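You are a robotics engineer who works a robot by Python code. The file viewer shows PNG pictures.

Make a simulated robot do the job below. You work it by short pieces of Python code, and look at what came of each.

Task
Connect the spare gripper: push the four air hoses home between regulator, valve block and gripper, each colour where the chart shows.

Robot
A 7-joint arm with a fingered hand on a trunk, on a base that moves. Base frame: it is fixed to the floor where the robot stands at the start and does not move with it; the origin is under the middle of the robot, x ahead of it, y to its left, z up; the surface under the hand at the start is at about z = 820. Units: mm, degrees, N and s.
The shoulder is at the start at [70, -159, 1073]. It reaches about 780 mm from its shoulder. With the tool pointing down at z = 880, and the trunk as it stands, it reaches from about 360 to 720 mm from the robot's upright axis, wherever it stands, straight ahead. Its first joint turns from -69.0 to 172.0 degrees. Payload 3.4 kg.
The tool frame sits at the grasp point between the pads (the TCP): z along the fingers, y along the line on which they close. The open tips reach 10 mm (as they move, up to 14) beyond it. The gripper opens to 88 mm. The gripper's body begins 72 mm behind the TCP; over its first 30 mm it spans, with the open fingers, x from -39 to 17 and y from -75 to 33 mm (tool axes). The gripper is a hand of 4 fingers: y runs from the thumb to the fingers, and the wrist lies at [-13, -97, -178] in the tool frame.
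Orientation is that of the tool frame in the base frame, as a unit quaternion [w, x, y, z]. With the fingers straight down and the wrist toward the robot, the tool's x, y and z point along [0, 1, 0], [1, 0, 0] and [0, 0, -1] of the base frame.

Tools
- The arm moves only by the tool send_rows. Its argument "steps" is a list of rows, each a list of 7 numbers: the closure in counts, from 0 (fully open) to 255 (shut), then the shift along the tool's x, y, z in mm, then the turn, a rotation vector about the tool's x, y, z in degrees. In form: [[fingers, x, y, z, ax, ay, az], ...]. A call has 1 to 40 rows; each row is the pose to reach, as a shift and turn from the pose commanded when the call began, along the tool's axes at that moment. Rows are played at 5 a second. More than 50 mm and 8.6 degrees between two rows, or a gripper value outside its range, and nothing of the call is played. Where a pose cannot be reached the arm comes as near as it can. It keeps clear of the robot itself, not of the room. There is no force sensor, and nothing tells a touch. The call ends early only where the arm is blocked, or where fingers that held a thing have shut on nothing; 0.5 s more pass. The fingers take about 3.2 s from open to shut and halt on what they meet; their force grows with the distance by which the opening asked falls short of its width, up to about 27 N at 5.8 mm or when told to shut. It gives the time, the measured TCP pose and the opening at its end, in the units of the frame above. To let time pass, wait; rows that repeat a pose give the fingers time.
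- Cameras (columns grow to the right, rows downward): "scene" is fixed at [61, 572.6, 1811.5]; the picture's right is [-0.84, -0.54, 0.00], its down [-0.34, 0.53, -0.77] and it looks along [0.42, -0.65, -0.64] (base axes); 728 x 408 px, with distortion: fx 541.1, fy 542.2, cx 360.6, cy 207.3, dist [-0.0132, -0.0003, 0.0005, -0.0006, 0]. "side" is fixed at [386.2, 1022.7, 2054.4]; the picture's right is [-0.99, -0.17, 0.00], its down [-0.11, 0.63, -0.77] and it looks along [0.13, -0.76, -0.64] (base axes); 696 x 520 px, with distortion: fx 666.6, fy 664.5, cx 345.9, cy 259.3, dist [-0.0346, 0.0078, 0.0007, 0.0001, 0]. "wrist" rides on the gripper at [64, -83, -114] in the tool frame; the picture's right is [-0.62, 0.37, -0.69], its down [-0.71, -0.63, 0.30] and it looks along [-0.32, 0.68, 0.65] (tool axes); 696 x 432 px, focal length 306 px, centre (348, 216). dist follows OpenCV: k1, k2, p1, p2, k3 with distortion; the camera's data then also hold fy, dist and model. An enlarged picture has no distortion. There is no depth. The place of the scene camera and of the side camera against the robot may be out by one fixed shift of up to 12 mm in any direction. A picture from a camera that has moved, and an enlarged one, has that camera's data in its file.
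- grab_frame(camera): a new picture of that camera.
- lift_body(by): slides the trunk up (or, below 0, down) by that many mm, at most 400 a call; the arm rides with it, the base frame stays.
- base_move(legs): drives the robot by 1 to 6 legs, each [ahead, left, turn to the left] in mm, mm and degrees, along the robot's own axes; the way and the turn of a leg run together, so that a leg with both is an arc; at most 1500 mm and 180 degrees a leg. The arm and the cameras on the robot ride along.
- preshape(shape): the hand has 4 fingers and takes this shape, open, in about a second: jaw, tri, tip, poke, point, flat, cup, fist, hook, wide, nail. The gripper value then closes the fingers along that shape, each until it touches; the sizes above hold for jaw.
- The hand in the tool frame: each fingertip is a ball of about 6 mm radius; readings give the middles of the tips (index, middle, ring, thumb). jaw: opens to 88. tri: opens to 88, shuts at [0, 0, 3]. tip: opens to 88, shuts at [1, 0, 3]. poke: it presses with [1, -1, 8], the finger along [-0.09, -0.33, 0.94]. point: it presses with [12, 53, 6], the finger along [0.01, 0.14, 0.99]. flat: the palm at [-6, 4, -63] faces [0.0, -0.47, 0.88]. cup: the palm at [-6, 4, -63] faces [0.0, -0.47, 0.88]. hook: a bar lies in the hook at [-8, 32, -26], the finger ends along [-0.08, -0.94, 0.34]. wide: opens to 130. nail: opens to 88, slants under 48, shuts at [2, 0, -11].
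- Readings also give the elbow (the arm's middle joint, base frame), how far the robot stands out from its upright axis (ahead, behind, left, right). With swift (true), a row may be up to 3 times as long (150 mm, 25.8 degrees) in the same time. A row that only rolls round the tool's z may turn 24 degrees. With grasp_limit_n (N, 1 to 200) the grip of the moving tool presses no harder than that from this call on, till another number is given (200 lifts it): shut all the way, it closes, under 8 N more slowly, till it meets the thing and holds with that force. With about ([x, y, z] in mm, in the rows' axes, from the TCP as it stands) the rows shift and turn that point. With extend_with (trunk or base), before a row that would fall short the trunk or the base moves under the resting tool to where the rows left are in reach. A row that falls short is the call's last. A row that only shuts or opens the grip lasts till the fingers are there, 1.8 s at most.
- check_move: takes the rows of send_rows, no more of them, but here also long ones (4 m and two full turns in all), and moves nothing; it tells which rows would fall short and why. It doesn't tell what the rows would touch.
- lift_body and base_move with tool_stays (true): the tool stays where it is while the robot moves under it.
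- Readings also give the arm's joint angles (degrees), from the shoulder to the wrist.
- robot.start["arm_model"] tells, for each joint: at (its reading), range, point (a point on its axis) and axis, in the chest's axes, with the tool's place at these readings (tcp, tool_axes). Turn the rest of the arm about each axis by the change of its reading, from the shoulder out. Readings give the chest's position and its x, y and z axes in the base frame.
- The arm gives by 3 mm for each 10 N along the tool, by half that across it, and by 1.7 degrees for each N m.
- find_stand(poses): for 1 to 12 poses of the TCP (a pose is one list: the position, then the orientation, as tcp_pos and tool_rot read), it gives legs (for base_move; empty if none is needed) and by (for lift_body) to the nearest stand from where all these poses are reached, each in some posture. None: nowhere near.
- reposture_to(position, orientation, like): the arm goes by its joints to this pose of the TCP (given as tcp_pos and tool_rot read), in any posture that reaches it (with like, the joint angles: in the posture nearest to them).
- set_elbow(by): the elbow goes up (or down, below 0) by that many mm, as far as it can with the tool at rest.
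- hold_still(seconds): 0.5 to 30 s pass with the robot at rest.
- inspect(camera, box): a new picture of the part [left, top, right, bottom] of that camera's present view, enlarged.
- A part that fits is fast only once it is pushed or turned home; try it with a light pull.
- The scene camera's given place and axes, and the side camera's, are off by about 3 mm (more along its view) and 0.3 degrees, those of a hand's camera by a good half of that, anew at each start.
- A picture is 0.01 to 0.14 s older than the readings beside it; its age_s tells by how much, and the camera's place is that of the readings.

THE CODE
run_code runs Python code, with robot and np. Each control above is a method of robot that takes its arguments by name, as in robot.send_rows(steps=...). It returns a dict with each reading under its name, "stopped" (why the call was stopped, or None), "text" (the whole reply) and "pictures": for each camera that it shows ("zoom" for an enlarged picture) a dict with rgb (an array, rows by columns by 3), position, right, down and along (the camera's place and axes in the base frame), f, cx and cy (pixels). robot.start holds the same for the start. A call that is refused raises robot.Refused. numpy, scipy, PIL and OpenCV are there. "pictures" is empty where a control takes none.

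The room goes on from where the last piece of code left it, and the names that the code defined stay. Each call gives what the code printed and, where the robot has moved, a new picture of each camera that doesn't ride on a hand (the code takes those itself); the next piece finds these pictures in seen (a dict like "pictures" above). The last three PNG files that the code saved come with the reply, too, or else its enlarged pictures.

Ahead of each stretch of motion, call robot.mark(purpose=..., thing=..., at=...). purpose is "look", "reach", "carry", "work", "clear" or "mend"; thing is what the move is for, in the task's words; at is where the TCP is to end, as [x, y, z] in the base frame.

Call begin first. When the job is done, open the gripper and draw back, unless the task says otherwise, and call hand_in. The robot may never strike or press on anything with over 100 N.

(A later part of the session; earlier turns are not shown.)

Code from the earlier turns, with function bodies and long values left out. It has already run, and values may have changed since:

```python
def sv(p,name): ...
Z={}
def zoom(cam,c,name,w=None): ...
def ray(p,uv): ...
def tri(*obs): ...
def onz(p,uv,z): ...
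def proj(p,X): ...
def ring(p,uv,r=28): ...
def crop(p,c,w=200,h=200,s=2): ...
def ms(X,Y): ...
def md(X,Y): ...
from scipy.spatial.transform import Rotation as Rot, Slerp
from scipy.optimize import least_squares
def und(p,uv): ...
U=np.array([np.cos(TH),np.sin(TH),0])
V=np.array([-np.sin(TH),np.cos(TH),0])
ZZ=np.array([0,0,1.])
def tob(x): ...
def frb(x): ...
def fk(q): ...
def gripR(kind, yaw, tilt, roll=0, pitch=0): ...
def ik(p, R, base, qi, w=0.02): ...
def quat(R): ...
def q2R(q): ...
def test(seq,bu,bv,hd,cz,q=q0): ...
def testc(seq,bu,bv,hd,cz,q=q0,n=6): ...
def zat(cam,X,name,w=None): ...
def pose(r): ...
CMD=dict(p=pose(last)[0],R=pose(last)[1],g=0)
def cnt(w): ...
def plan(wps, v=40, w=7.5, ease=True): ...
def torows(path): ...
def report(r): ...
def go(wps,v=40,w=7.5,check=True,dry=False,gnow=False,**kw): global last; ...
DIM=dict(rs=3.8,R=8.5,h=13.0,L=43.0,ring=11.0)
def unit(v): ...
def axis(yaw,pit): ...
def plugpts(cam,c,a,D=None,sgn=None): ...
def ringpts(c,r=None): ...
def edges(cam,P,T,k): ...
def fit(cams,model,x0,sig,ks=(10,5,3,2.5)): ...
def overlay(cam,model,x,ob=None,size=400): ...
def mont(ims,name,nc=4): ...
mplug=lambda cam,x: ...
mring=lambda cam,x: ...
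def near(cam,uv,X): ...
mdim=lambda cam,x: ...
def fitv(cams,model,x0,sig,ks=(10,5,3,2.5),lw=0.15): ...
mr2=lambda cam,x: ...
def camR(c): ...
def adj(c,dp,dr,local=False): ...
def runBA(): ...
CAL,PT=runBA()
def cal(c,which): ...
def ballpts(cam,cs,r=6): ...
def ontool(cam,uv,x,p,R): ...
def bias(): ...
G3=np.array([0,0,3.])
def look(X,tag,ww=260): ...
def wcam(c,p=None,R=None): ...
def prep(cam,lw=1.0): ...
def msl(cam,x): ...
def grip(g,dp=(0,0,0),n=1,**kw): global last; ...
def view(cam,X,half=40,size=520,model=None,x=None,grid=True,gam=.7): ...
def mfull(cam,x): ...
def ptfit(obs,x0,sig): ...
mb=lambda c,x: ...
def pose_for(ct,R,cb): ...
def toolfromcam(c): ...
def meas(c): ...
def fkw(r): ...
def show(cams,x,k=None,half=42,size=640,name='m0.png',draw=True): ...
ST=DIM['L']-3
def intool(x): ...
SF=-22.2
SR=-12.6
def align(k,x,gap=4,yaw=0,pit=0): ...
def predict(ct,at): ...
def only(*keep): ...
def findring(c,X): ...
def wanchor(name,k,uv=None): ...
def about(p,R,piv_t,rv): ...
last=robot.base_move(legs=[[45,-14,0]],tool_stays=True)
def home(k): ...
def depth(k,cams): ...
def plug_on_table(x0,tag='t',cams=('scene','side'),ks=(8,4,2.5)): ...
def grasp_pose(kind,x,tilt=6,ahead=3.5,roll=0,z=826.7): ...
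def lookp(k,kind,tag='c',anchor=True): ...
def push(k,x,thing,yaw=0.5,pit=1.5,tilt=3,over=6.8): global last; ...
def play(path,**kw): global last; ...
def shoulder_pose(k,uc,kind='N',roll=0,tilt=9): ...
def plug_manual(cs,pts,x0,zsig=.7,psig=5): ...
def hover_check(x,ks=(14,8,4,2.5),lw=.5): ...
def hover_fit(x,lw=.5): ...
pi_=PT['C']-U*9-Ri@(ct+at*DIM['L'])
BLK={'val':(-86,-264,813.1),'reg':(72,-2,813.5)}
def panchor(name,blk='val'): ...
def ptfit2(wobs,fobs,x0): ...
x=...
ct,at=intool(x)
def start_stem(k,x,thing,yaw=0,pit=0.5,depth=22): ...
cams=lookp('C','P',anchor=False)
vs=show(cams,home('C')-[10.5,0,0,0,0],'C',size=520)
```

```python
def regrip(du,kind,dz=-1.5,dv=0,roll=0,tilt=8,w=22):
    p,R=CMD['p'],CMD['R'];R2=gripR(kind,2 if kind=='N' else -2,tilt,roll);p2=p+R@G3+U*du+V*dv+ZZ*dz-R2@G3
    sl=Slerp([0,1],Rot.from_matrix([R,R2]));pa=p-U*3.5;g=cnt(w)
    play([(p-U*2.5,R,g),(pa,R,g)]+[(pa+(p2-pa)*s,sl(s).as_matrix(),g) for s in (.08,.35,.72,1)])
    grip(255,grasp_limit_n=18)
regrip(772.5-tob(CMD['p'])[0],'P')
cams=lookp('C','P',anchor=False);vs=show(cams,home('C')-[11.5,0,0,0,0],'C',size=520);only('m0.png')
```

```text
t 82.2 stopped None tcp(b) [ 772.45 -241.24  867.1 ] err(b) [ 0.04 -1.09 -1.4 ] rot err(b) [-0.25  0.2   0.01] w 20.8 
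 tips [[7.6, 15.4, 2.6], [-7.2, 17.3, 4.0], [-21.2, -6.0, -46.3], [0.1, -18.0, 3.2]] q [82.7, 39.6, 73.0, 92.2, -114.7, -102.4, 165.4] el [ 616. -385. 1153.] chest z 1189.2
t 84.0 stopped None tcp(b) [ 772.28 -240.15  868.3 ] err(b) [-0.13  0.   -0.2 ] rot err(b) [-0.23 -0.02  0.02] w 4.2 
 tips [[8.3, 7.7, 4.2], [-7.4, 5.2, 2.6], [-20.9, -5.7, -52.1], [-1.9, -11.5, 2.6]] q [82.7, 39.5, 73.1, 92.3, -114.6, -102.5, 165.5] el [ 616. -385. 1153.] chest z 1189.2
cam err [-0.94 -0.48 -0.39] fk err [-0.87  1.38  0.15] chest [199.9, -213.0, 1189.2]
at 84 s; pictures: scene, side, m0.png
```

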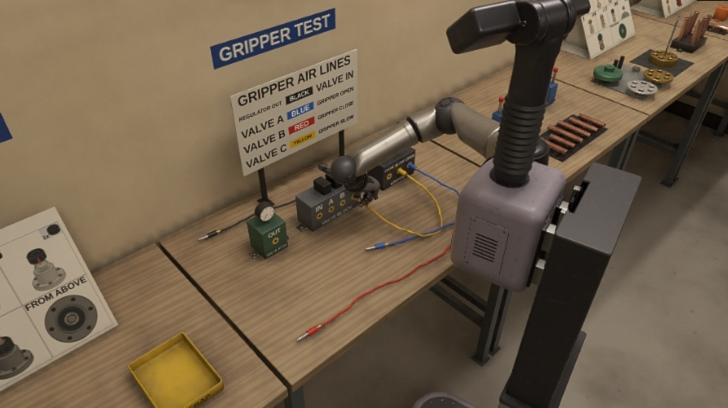

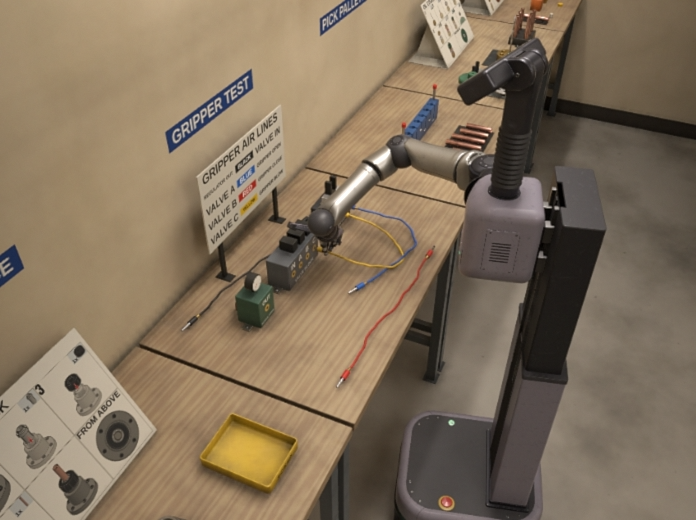

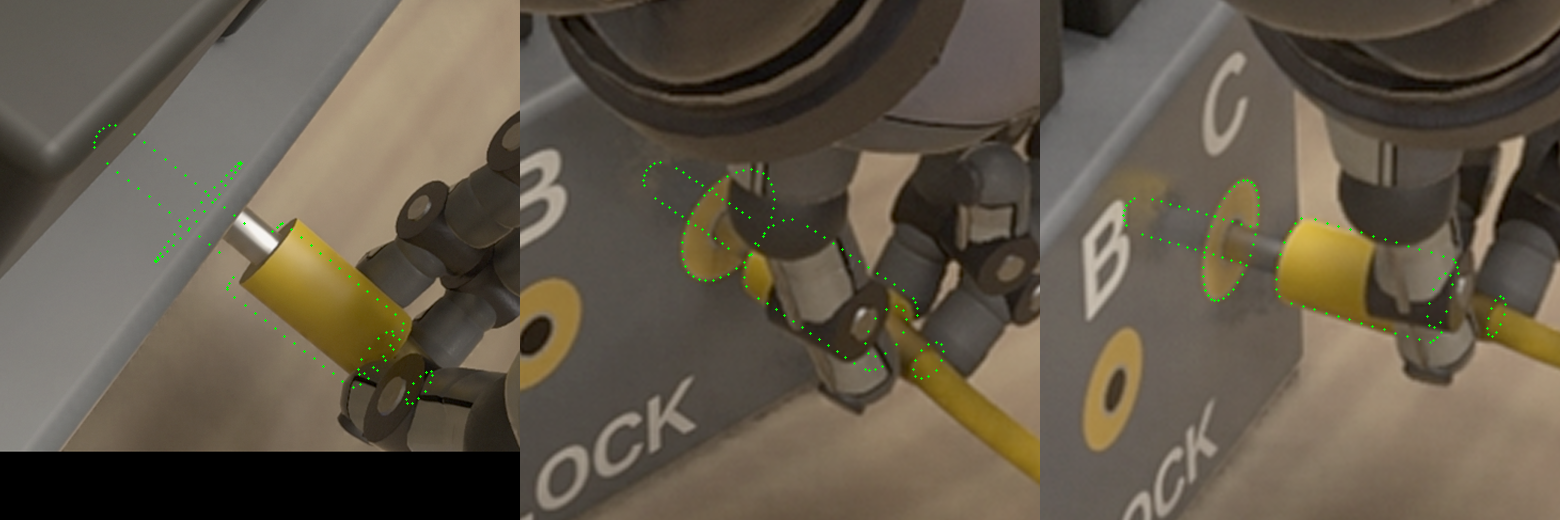

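```python
def push_home(gap,thing,over=9,back=3):
    p,R=CMD['p'],CMD['R'];e=gap+over
    robot.mark(purpose='work',thing=thing,at=(p+U*gap).tolist())
    play([(p+U*s,R,255) for s in list(np.linspace(0,e,6)[1:])+[e,e-5,gap,gap-back]])
push_home(11.5,'push yellow hose home in VALVE C, light pull')
cams=lookp('C','P',anchor=False);vs=show(cams,home('C'),'C',size=520)
zoom('scene',(385,243),'s_t');zoom('side',(365,283),'d_t');only('m0.png','s_t.png','d_t.png')
```

```text
t 86.2 stopped None tcp(b) [ 782.69 -241.27  867.8 ] err(b) [ 1.78 -1.12 -0.7 ] rot err(b) [-0.22 -0.14  0.02] w 2.1 
 tips [[7.9, 6.9, 3.4], [-5.9, 4.6, 3.8], [-20.7, -2.0, -55.3], [-2.0, -9.7, 2.3]] q [82.5, 38.7, 73.8, 89.7, -115.1, -102.3, 163.7] el [ 620. -383. 1151.] chest z 1187.9
cam err [ 1.63 -1.29 -0.38] fk err [ 3.14  0.32 -0.03] chest [201.8, -214.7, 1187.9]
at 86 s; pictures: scene, side, m0.png, s_t.png, d_t.png
```

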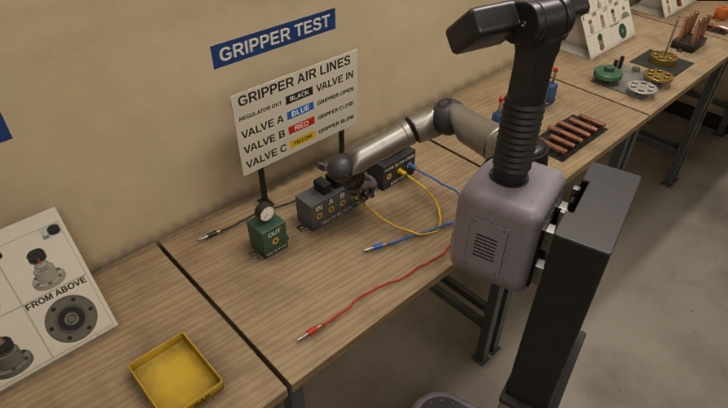

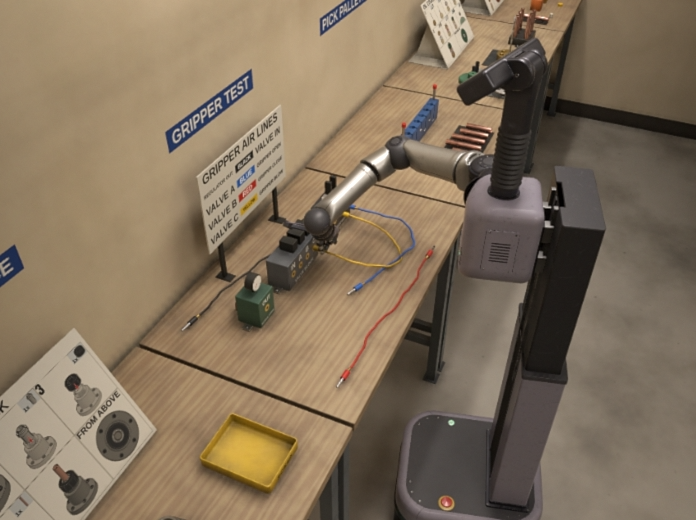

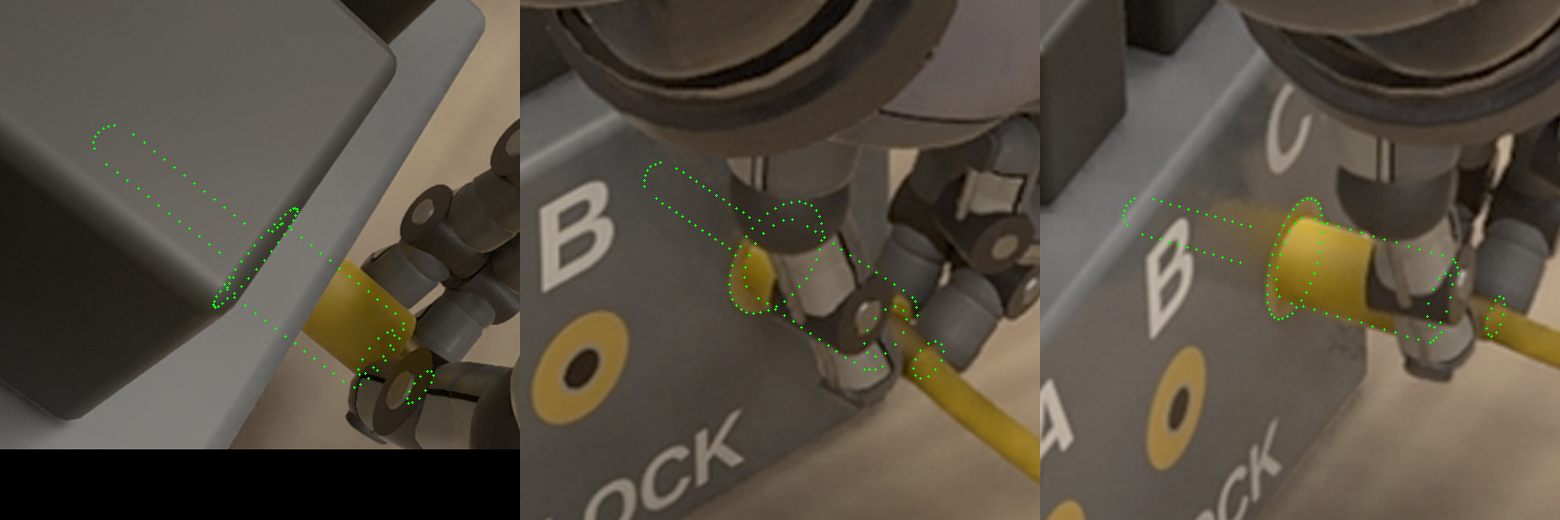

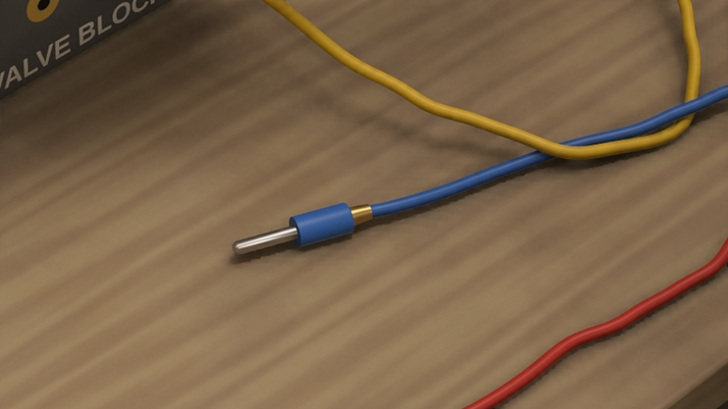

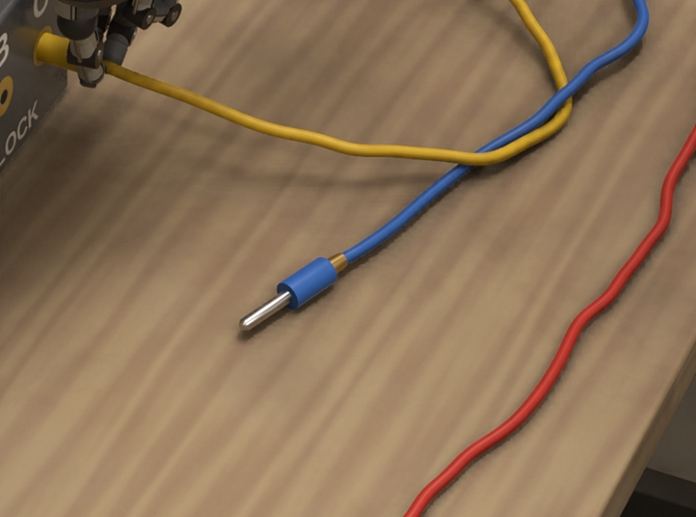

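```python
cs=[cal(Z['s_t'],'s_'),cal(Z['d_t'],'d_')]
xb=plug_manual(cs,[((371,211),(323,224),(239,248)),((344,261),(307,282),(246,323))],[620,-180,826,60,0])
pg,Rg=grasp_pose('P',xb,tilt=4,roll=-1,ahead=4,z=826.3)
wp=[(CMD['p']+ZZ*28-U*2,CMD['R'],cnt(22),16),(frb([700,-195,895]),gripR('P',xb[3]*.5,6),cnt(30)),(pg+ZZ*22,Rg,cnt(30),30)]
Ri=gripR('P',-4,5,0);pe=frb([795,-156,868])
c=go(wp+[(pg,Rg,cnt(30)),(pe-U*45,Ri,cnt(30)),(pe,Ri,cnt(30))],dry=True)
assert c['text'].startswith('every')
robot.mark(purpose='clear',thing='yellow hose at VALVE C',at=(CMD['p']+ZZ*30).tolist())
grip(cnt(22))
robot.mark(purpose='reach',thing='blue hose, valve end',at=pg.tolist())
go(wp,w=8.2)
cams=look(frb(xb[:3])+[0,0,8],'a',ww=200);xw=hover_fit(xb)
```

```text
manual [ 645.69 -174.12  825.9    67.98   -0.34] 0.84
24 every row is in reach
fingertips at the last pose, as now bent (base frame): [[736.0, -359.0, 864.0], [723.0, -353.0, 863.0], [707.0, -339.0, 920.0], [732.0, -340.0, 865.0]]
t 87.2 stopped None tcp(b) [ 781.2 -239.9  867.3] err(b) [ 0.29  0.25 -1.2 ] rot err(b) [-0.14  0.22  0.02] w 22.6 
 tips [[7.9, 17.1, 2.8], [-7.6, 17.9, 2.9], [-21.0, -5.7, -45.6], [-0.5, -18.6, 1.4]] q [82.4, 38.8, 73.8, 89.9, -115.0, -102.3, 163.7] el [ 616. -380. 1148.] chest z 1189.0
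t 90.2 stopped None tcp(b) [ 644.68 -178.26  850.2 ] err(b) [ 0.62 -0.26 -1.09] rot err(b) [-0.    0.01  0.14] w 29.6 
 tips [[7.1, 20.3, 2.8], [-6.5, 20.6, 2.9], [-21.0, -5.7, -45.6], [0.6, -21.8, 2.7]] q [86.4, 46.1, 54.9, 133.3, -149.7, -90.2, 138.8] el [ 601. -419. 1160.] chest z 1189.4
wrist [ 647.79 -173.92  826.1    68.55   -0.3 ] (35, 36) diff [2.1  0.19 0.2  0.57 0.04]
at 90 s; pictures: scene, side, m0.png
```

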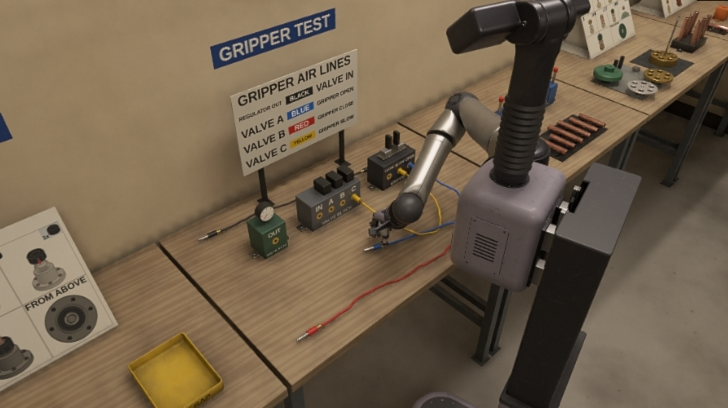

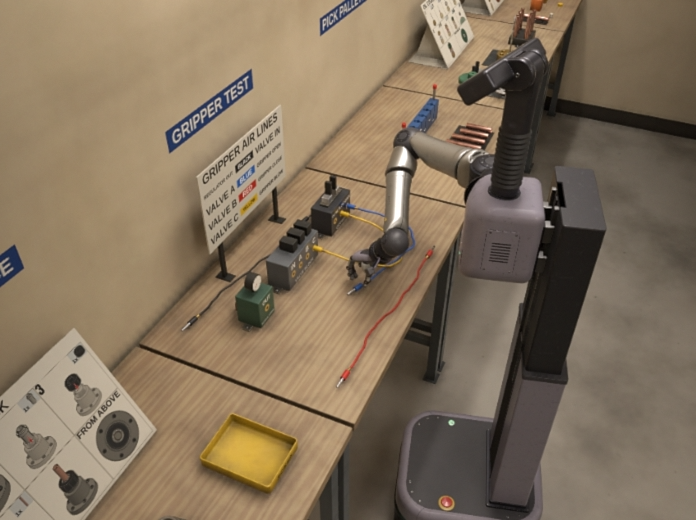

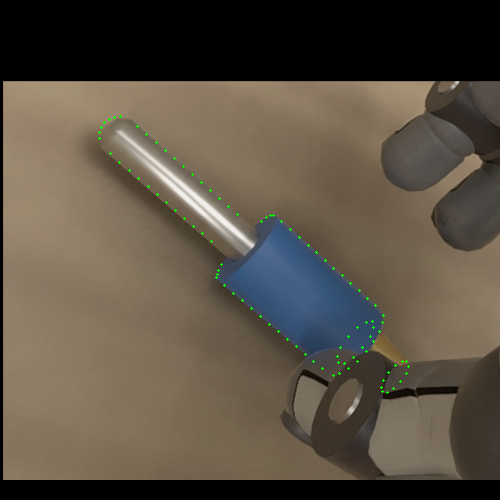

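```python
def pick(kind,xw,ahead,z=826.3):
    pg,Rg=grasp_pose(kind,xw,tilt=4 if kind=='P' else 5,roll=-1 if kind=='P' else 1,ahead=ahead,z=z)
    go([(pg+ZZ*14,Rg,cnt(30),8),(pg,Rg,cnt(30),8)])
    grip(255,grasp_limit_n=12)
    assert 6<last['grip_width']<12
pick('P',xw,4)
ct=np.array([4,-2.7,6.5]);at=unit([.99,-.05,.08])
Ri=gripR('P',-3,5,0);pi_=PT['A']-U*9-Ri@(ct+at*DIM['L'])
robot.mark(purpose='carry',thing='blue hose to VALVE A',at=pi_.tolist())
r=go([(CMD['p']+ZZ*12,CMD['R'],255,8),(frb([690,-152,858]),gripR('P',42,5),255,14),(pi_,Ri,255,14)],w=7.5)
def lookP(k,blk='val'):
    cams=lookp(k,'P',anchor=False);zoom('wrist',(265,240),'w_c',w=280);cams[0]=panchor('w_c',blk);return cams
cams=lookP('A');x=predict(ct,at);print(x);vs=show(cams,x,'A',size=600,draw=False);only('m0.png')
```

```text
t 91.4 stopped None tcp(b) [ 644.42 -178.43  830.1 ] err(b) [-1.78 -0.61  0.81] rot err(b) [-0.1  -0.08  0.08] w 30.4 
 tips [[7.1, 20.3, 2.8], [-6.5, 20.6, 2.9], [-21.0, -5.7, -45.6], [0.6, -21.8, 2.7]] q [84.1, 44.4, 53.4, 130.1, -152.3, -88.2, 139.9] el [ 606. -413. 1151.] chest z 1188.9
t 93.5 stopped None tcp(b) [ 643.81 -175.7   829.9 ] err(b) [-2.39  2.12  0.61] rot err(b) [0.24 0.22 0.36] w 5.4 
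 tips [[8.0, 6.4, 3.7], [-7.7, 8.0, 3.2], [-21.3, -6.3, -50.2], [-0.7, -14.6, 2.7]] q [84.1, 44.4, 53.5, 130.3, -152.1, -88.1, 139.9] el [ 605. -410. 1150.] chest z 1188.8
Traceback (most recent call last):
  File "code64", line 7, in <module>
    pick('P',xw,4)
    ~~~~^^^^^^^^^^
  File "code64", line 6, in pick
    assert 6<last['grip_width']<12
           ^^^^^^^^^^^^^^^^^^^^^^^
AssertionError
at 93 s; pictures: scene, side
```

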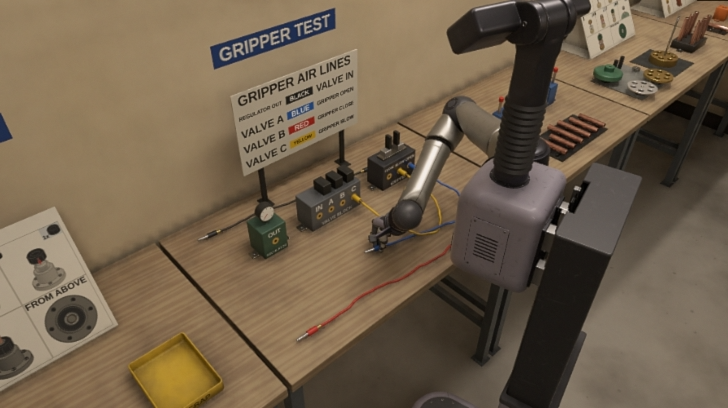

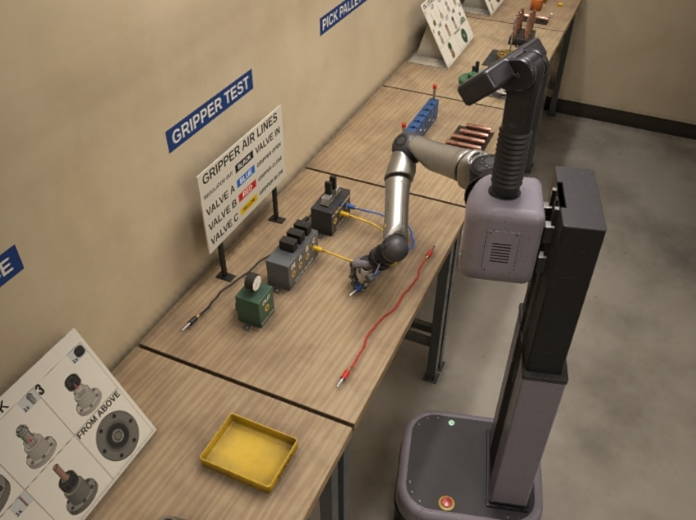

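```python
cams=look(frb(xb[:3])+[0,0,8],'b',ww=200);only('w_b.png','d_b.png')
```

```text
at 93 s; pictures: w_b.png, d_b.png
```

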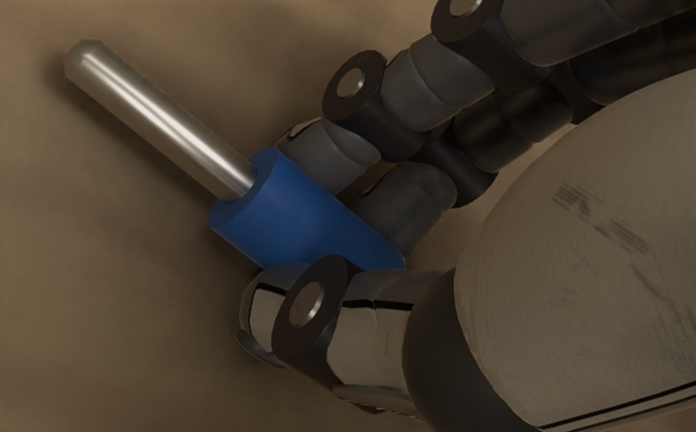

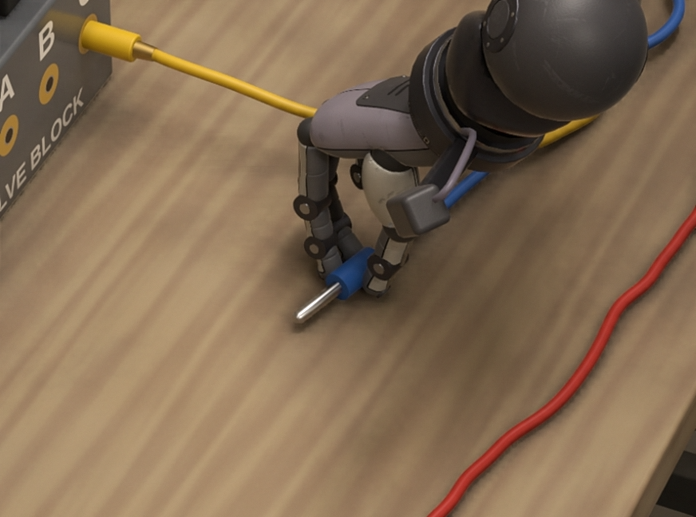

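```python
def pick(kind,xw,ahead,z=826.3):
    pg,Rg=grasp_pose(kind,xw,tilt=4 if kind=='P' else 5,roll=-1 if kind=='P' else 1,ahead=ahead,z=z)
    go([(pg+ZZ*14,Rg,cnt(30),8),(pg,Rg,cnt(30),8)])
    grip(255,grasp_limit_n=12)
    t=np.array(last['fingertips']);assert 19.3<(t[0,1]+t[1,1])/2-t[3,1]<25
ct=np.array([4,-3.2,6.5]);at=unit([.99,-.08,.08])
Ri=gripR('P',-5,5,0);pi_=PT['A']-U*9-Ri@(ct+at*DIM['L'])
robot.mark(purpose='carry',thing='blue hose to VALVE A',at=pi_.tolist())
r=go([(CMD['p']+ZZ*12,CMD['R'],255,8),(frb([690,-152,858]),gripR('P',42,5),255,14),(pi_,Ri,255,14)],w=7.5)
def lookP(k,blk='val'):
    cams=lookp(k,'P',anchor=False);zoom('wrist',(265,240),'w_c',w=280);cams[0]=panchor('w_c',blk);return cams
cams=lookP('A');x=predict(ct,at);print(x);vs=show(cams,x,'A',size=600,draw=False);only('m0.png')
```

```text
t 96.7 stopped None tcp(b) [ 755.62 -155.11  868.4 ] err(b) [-0.38  1.47 -1.22] rot err(b) [0.   0.35 0.27] w 5.3 
 tips [[8.0, 6.4, 3.7], [-7.7, 8.0, 3.2], [-21.4, -4.0, -55.2], [-0.5, -13.6, 3.5]] q [82.6, 24.1, 73.7, 81.4, -105.2, -105.5, 170.4] el [ 632. -309. 1148.] chest z 1189.3
cam err [ 0.17  0.22 -0.25] fk err [-0.29  2.35 -0.91] chest [200.6, -212.8, 1189.3]
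cam u 817.2 edge offset [0.04] (17, 19)
[ 760.82 -153.78  863.49   -0.39    0.38]
at 97 s; pictures: scene, side, m0.png
```

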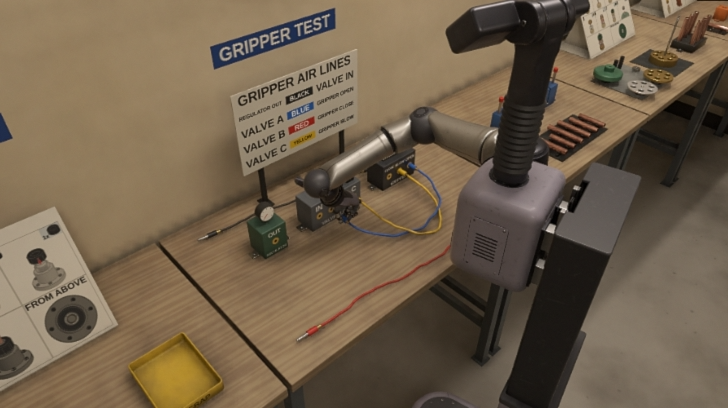

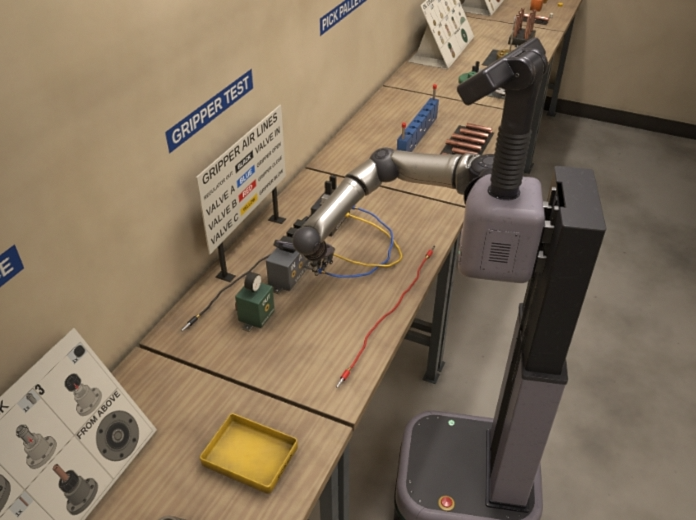

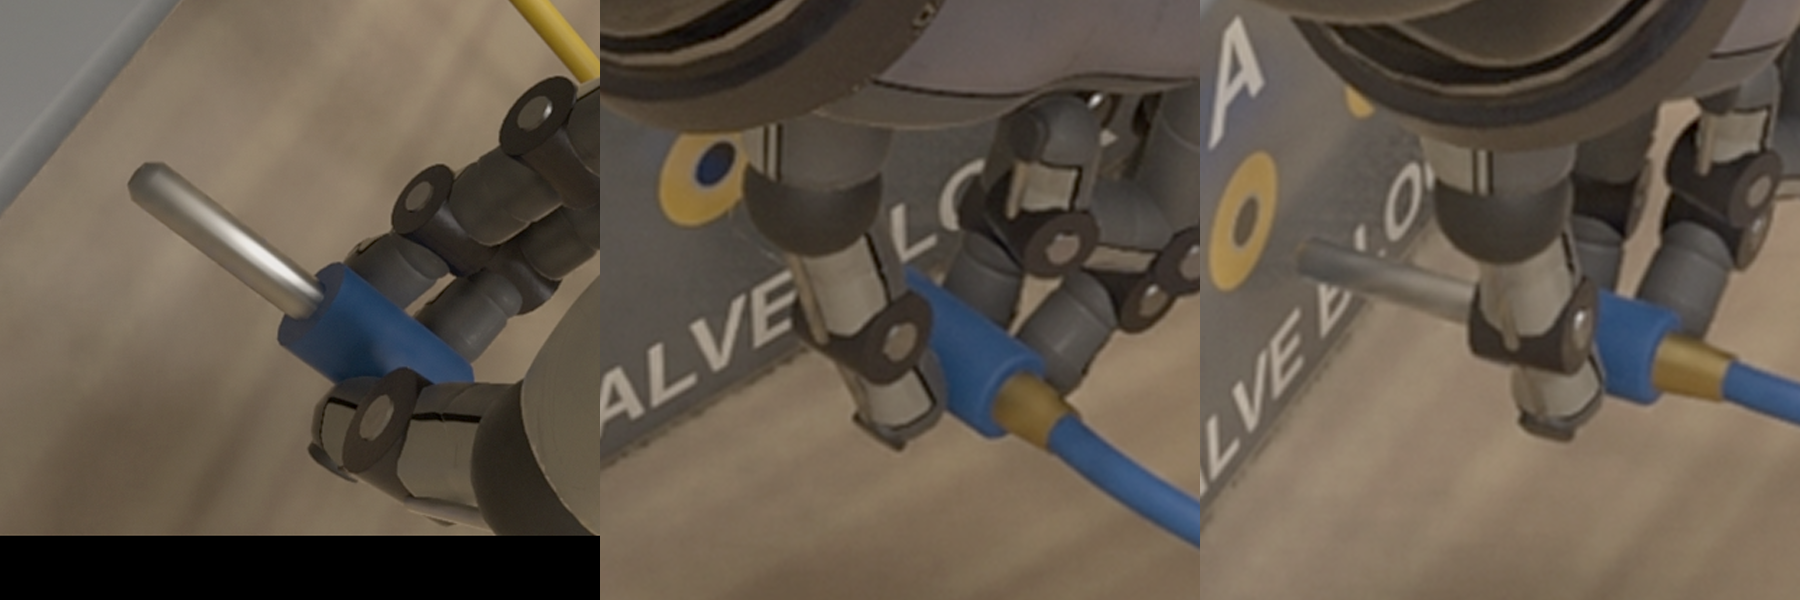

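```python
x=ptfit2([(vs[0],ST,(153,186)),(vs[0],13.8,(305,299))],[(vs[1],SR,(416,397)),(vs[1],SF,(464,428)),(vs[2],ST,(120,260)),(vs[2],SR,(462,358)),(vs[2],SF,(527,379))],x)
ct,at=intool(x);_=show(cams,x,'A',size=600);only('m0.png')
```

```text
[ 758.86 -151.6   863.8     1.3     0.61    0.25    2.36   -0.91] sd [0.28 0.41 0.43 0.62 0.64] res [-0.42 -0.28  0.2   0.21 -0.05 -0.04 -0.13  0.27 -0.03 -0.09  0.35  0.1   0.05 -0.3 ]
tool c [ 1.89 -5.21  6.01] a [ 0.99 -0.11  0.08] tip(b) [ 802.45 -150.61  864.26]
at 97 s; pictures: m0.png
```

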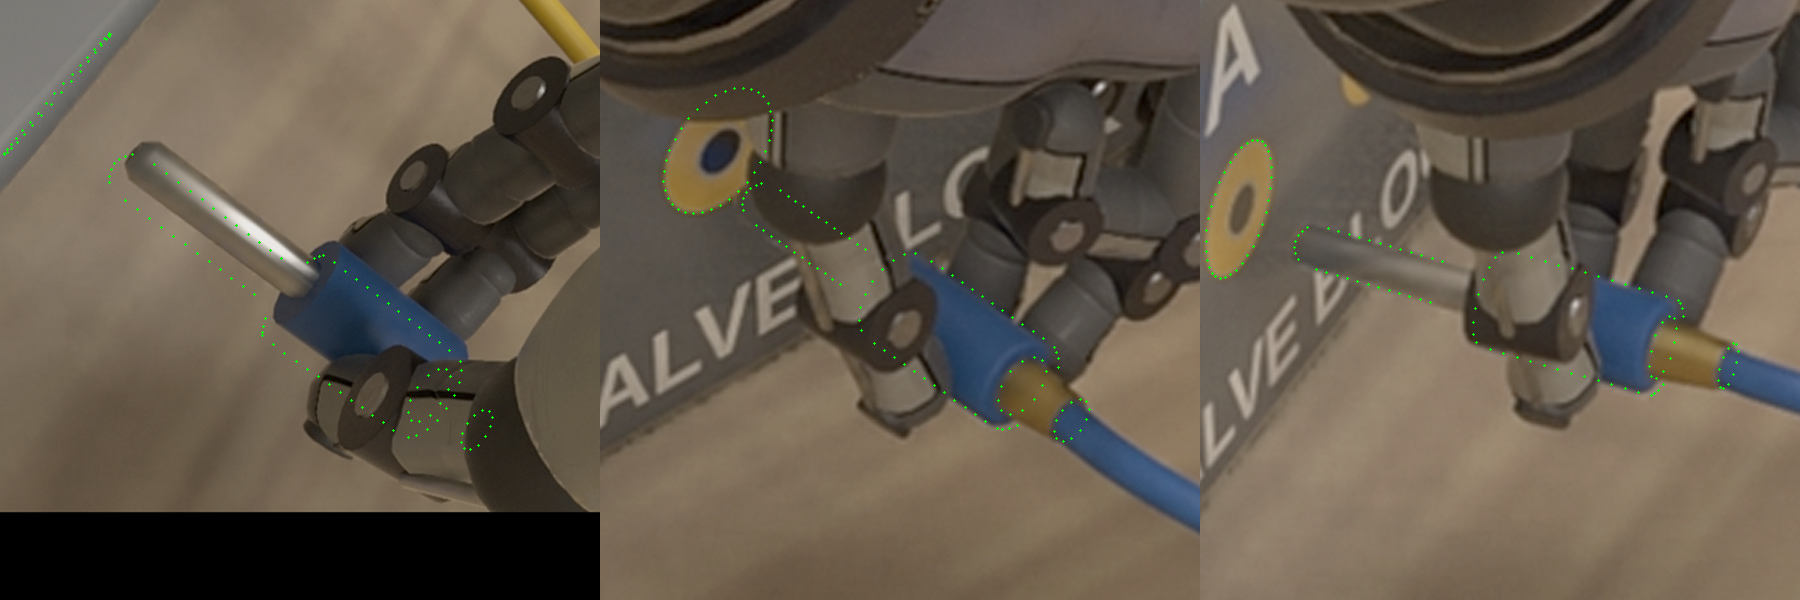

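```python
start_stem('A',x,'push blue hose into VALVE A',yaw=0.8)
cams=lookp('A','P',anchor=False);vs=show(cams,home('A')-[11.5,0,0,0,0],'A',size=520);only('m0.png')
```

```text
t 99.1 stopped None tcp(b) [ 784.61 -158.55  869.6 ] err(b) [-4.32  1.1   0.37] rot err(b) [-0.11  0.46  0.43] w 4.6 
 tips [[6.4, 6.5, 4.0], [-7.7, 8.0, 3.2], [-21.7, -3.2, -55.2], [-0.5, -13.6, 3.5]] q [85.5, 20.9, 69.1, 72.6, -102.0, -101.8, 164.7] el [ 634. -295. 1157.] chest z 1188.4
cam err [-3.96  0.44 -0.85] fk err [-4.88  1.59  0.7 ] chest [199.0, -212.3, 1188.4]
at 99 s; pictures: scene, side, m0.png
```

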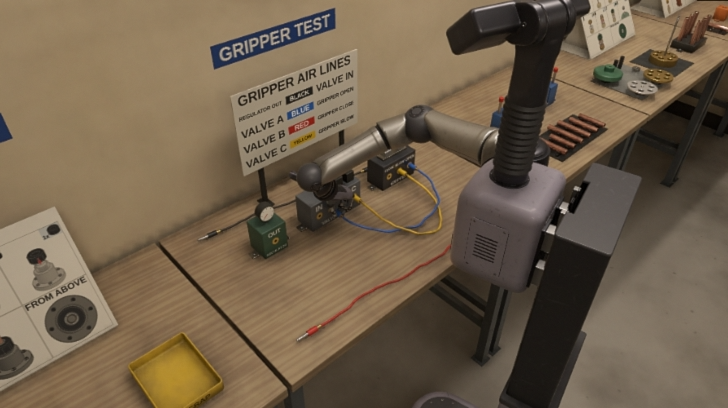

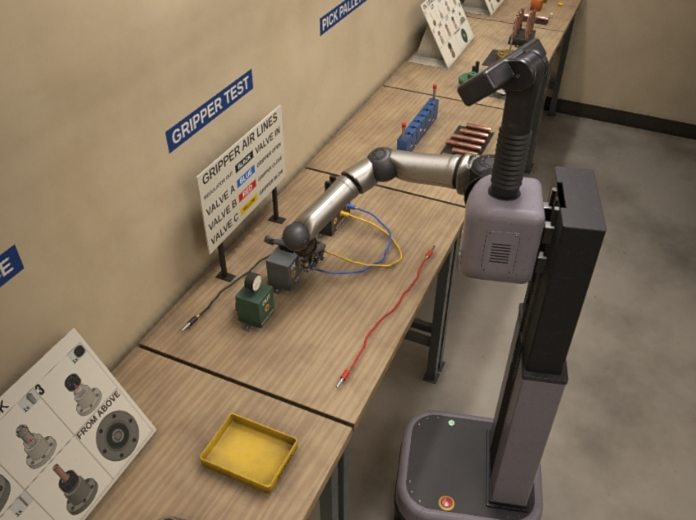

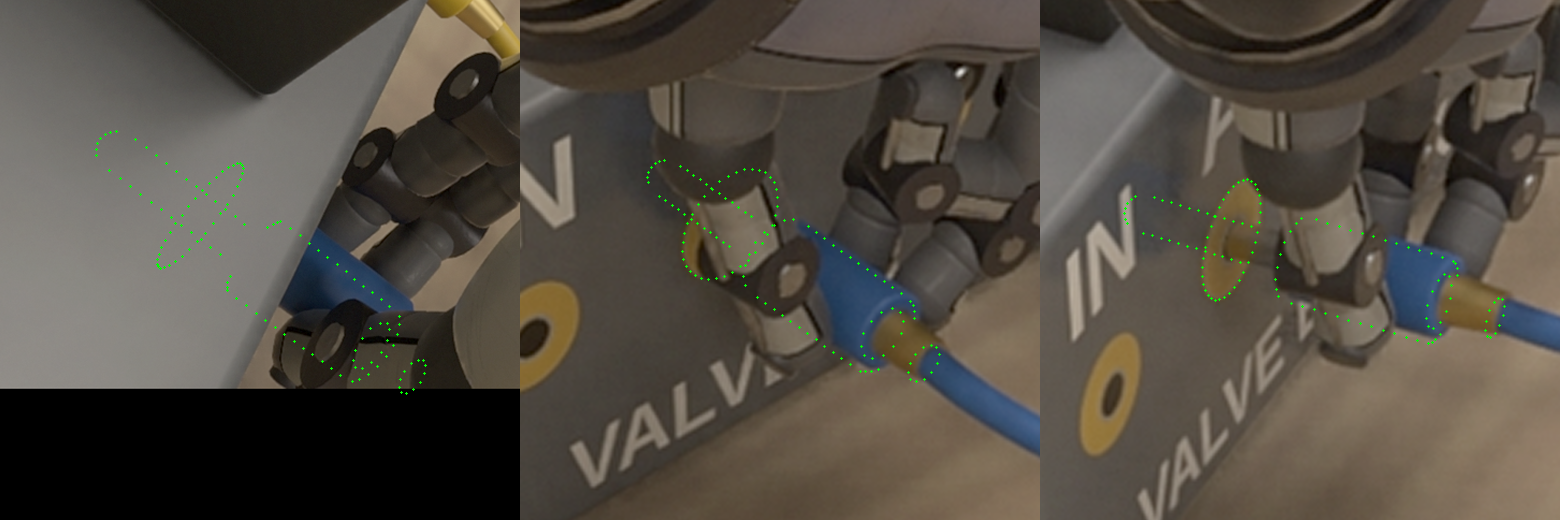

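```python
regrip(772.9-tob(CMD['p'])[0],'P',dz=-1.3,dv=1.2)
t=np.array(last['fingertips']);assert 15<t[0,1]-t[3,1]<22
push_home(11.4,'push blue hose home in VALVE A, light pull')
cams=lookp('A','P',anchor=False);vs=show(cams,home('A'),'A',size=520)
zoom('side',(370,280),'d_o',w=280);only('m0.png','d_o.png');print(last['text'])
```

```text
t 100.8 stopped None tcp(b) [ 771.65 -157.98  868.  ] err(b) [-1.08  0.48  0.09] rot err(b) [0.21 0.14 0.05] w 19.3 
 tips [[7.4, 16.9, 3.9], [-7.5, 17.1, 2.9], [-20.5, -6.1, -46.9], [0.0, -18.5, 3.2]] q [86.7, 23.2, 67.3, 81.4, -104.8, -100.4, 169.7] el [ 635. -306. 1162.] chest z 1187.2
t 102.7 stopped None tcp(b) [ 769.53 -159.35  867.1 ] err(b) [-3.21 -0.9  -0.81] rot err(b) [0.09 0.24 0.04] w 0.8 
 tips [[11.0, 6.7, 4.1], [-6.2, 3.2, 3.1], [-21.6, -6.6, -51.7], [-1.8, -11.1, 2.3]] q [86.7, 23.3, 67.3, 81.5, -104.7, -100.5, 169.8] el [ 635. -306. 1162.] chest z 1187.8
t 105.0 stopped None tcp(b) [ 782.52 -158.47  867.1 ] err(b) [ 1.39 -0.01 -0.81] rot err(b) [ 0.04 -0.11 -0.31] w 0.2 
 tips [[12.2, 5.0, 4.1], [-8.0, 3.4, 3.0], [-22.1, -3.4, -55.0], [-2.1, -11.5, 3.0]] q [85.6, 22.5, 68.5, 78.4, -106.1, -100.7, 168.2] el [ 633. -302. 1160.] chest z 1190.4
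cam err [ 1.63 -0.8  -1.79] fk err [1.4  0.04 0.77] chest [201.3, -214.5, 1190.4]
t: 105.0
tcp_pos: [717.8, -349.6, 867.1]
tool_rot: [0.01, 0.987, -0.146, 0.07]
grip_width: 0.2
shape: tri
fingertips: [[12.2, 5.0, 4.1], [-8.0, 3.4, 3.0], [-22.1, -3.4, -55.0], [-2.1, -11.5, 3.0]]
joint angles: [85.6, 22.5, 68.5, 78.4, -106.1, -100.7, 168.2]
elbow: [536.9, -451.5, 1160.3]
joints allow a turn about the tool's z of: [10.0, -310.0]
trunk travel left (down, up): [-812.0, 28.0]
robot x, y, heading: [199.3, -212.9, 0.2]
stands out: [613.0, 249.0, 258.0, 318.0]
chest position: [201.3, -214.5, 1190.4]
chest axes: [[1.0, 0.0012, -0.0016], [-0.0012, 1.0, 0.0018], [0.0016, -0.0018, 1.0]]
at 105 s; pictures: scene, side, m0.png, d_o.png
```

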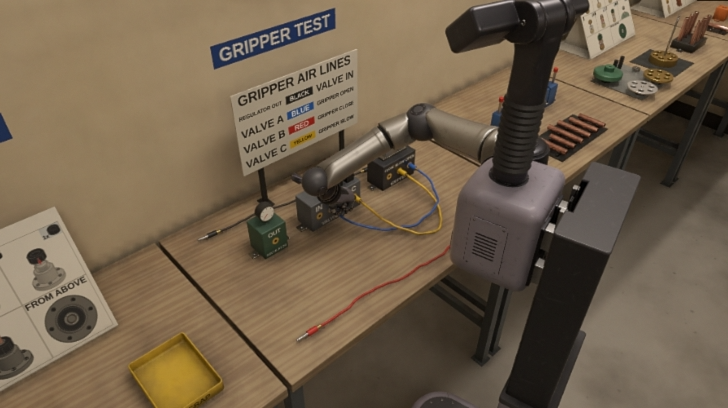

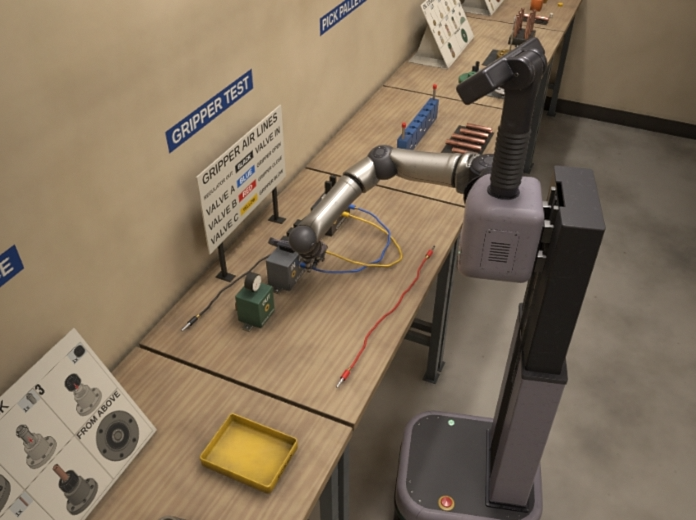

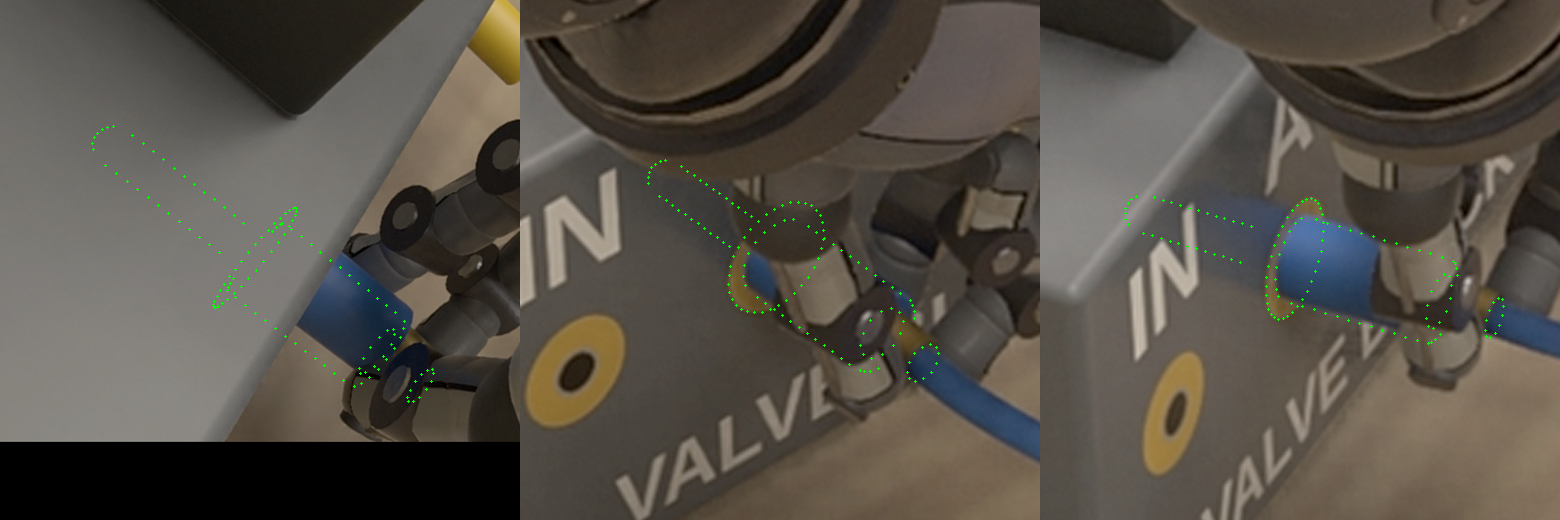

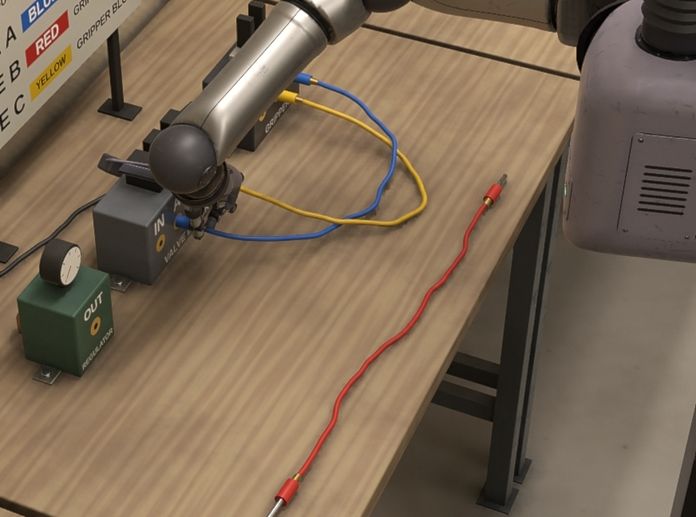

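```python
seq2=[('hov',[640,-300,930],gripR('N',-90,5)),('reR',[515,-388,829],gripR('N',-93,5)),('CLOSE',[792,-381,867],gripR('N',8,6)),('reL',[590,-20,829],gripR('P',95,4)),('B',[793,-198,868],gripR('P',-5,5)),
('bkL',[988,121,829],gripR('P',81,4)),('up',[860,340,1200],gripR('P',105,50)),('mid',[740,160,980],gripR('P',60,15)),('OUT',[793,33,868],gripR('P',-5,5)),('bkR',[930,100,829],gripR('N',-75,5)),('IN',[792,-112,867],gripR('N',8,6))]
qs=np.array([108,25,-14,130,7,70,0.])
for bu,bv,hd in [(262,-50,35),(280,-20,25),(240,-70,45)]: testc(seq2,bu,bv,hd,1188,q=qs)
D1=cal(seen['side'],'side')
for uv in [(412,470),(415,430),(425,417),(445,413),(398,495)]: print(onz(D1,und(seen['side'],uv),200)-[199,-213,0],onz(D1,und(seen['side'],uv),280)-[199,-213,0])
zoom('side',(420,430),'d_base',w=240);zoom('scene',(380,360),'s_base',w=300);only('d_base.png','s_base.png')
```

```text
base [ 241. -114.   20. 1188.]
   hov [120.  23. -69. 144. -50.  74.  33.] 9.1 el [ 665. -121. 1303.] wr [ 548. -305. 1107.]
   reR [125.  71. -74. 128. -54.  82.   4.] 2.8 el [ 614. -329. 1220.] wr [ 418. -380. 1007.]
   CLOSE [ 104.   60.  -46.   53. -118.   88.   14.] 0.0 el [ 656. -273. 1199.] wr [ 799. -478. 1045.]
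   reL [105.  19.  12. 144.  20.  79.   0.] 11.9 el [ 674.  -55. 1232.] wr [499. -46. 996.]
   B [130.  46.  -2. 105.  93.  63. -12.] 4.7 el [ 661. -209. 1292.] wr [ 774.  -99. 1044.]
   bkL [  81.   16.   40.   26.   98.   38. -107.] 0.0 el [ 662.  -32. 1125.] wr [ 888.  111. 1005.]
   up [ 114.   27.   70.   63.  102.   33. -104.] 0.0 el [ 668.  -84. 1285.] wr [ 804.  176. 1305.]
   mid [122.  25.  46. 111.  74.  76. -26.] 0.0 el [ 657.  -85. 1311.] wr [ 627.  158. 1148.]
   OUT [107.  21.  29.  80. 112.  79.  -8.] 0.0 el [ 674.  -60. 1243.] wr [ 774.  132. 1044.]
   bkR [100.  22.  21.  66.  76.  25. -93.] 0.0 el [ 681.  -67. 1210.] wr [ 836.   78. 1007.]
   IN [ 144.   63.  -16.   97.    5.  -33. -124.] 0.0 el [ 631. -291. 1271.] wr [ 800. -209. 1045.]
base [ 266.  -90.   10. 1188.]
   hov [127.  18. -65. 144. -51.  68.  27.] 4.3 el [ 651. -144. 1332.] wr [ 546. -302. 1108.]
   reR [123.  64. -69. 127. -57.  78.   2.] 0.0 el [ 600. -335. 1233.] wr [ 418. -380. 1007.]
   CLOSE [ 100.   51.  -42.   52. -118.   89.   15.] 0.0 el [ 654. -272. 1195.] wr [ 799. -478. 1045.]
   reL [103.  12.  14. 144.  18.  80.  -2.] 13.9 el [ 680.  -63. 1226.] wr [500. -45. 994.]
   B [125.  41.   6. 105.  91.  64. -12.] 6.9 el [ 660. -214. 1289.] wr [ 774.  -99. 1044.]
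   bkL [  82.    8.   42.   30.   92.   39. -104.] 0.0 el [ 667.  -36. 1131.] wr [ 888.  111. 1005.]
   up [ 112.   19.   75.   65.  100.   34. -103.] 0.0 el [ 670.  -85. 1284.] wr [ 804.  176. 1305.]
   mid [121.  17.  50. 113.  74.  76. -25.] 0.0 el [ 656.  -83. 1314.] wr [ 627.  158. 1148.]
   OUT [106.  13.  33.  81. 111.  80.  -7.] 0.0 el [ 676.  -62. 1242.] wr [ 774.  132. 1044.]
   bkR [ 99.  16.  27.  67.  72.  28. -93.] 0.0 el [ 684.  -75. 1207.] wr [ 836.   78. 1007.]
   IN [ 132.   61.    2.   97.   -5.  -34. -117.] 0.0 el [ 623. -302. 1260.] wr [ 800. -209. 1045.]
base [ 215. -128.   30. 1188.]
   hov [118.  29. -74. 144. -48.  76.  36.] 5.8 el [ 661.  -99. 1291.] wr [ 543. -297. 1108.]
   reR [125.  77. -79. 127. -52.  85.   9.] 0.0 el [ 621. -305. 1206.] wr [ 418. -380. 1007.]
   CLOSE [ 106.   72.  -48.   47. -120.   89.   18.] 0.0 el [ 641. -276. 1189.] wr [ 799. -478. 1045.]
   reL [108.  28.   5. 144.  18.  76.   2.] 10.6 el [ 664.  -48. 1241.] wr [500. -47. 997.]
   B [135.  45. -18. 103. 102.  54. -15.] 2.7 el [ 655. -167. 1304.] wr [ 774.  -99. 1044.]
   bkL [  76.   22.   42.   14.  108.   39. -118.] 0.2 el [ 642.  -15. 1103.] wr [ 888.  111. 1005.]
   up [ 115.   37.   66.   62.  103.   34. -107.] 0.0 el [ 661.  -80. 1281.] wr [ 804.  176. 1305.]
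   mid [123.  37.  42. 111.  71.  78. -28.] 0.0 el [ 656.  -92. 1299.] wr [ 627.  158. 1148.]
   OUT [108.  31.  25.  79. 112.  79.  -9.] 0.0 el [ 666.  -57. 1242.] wr [ 774.  132. 1044.]
   bkR [101.  33.  19.  64.  79.  24. -96.] 0.0 el [ 672.  -62. 1207.] wr [ 836.   78. 1007.]
   IN [ 149.   59.  -33.   94.   28.  -38. -140.] 0.0 el [ 638. -244. 1288.] wr [ 800. -209. 1045.]
[180.91  24.69 200.  ] [181.06  76.94 280.  ]
[ 185.61 -129.61  200.  ] [185.55 -70.72 280.  ]
[ 156.91 -188.58  200.  ] [ 158.09 -127.16  280.  ]
[  90.66 -216.85  200.  ] [  94.69 -154.21  280.  ]
[214.91 119.56 200.  ] [213.6  167.72 280.  ]
at 105 s; pictures: d_base.png, s_base.png
```

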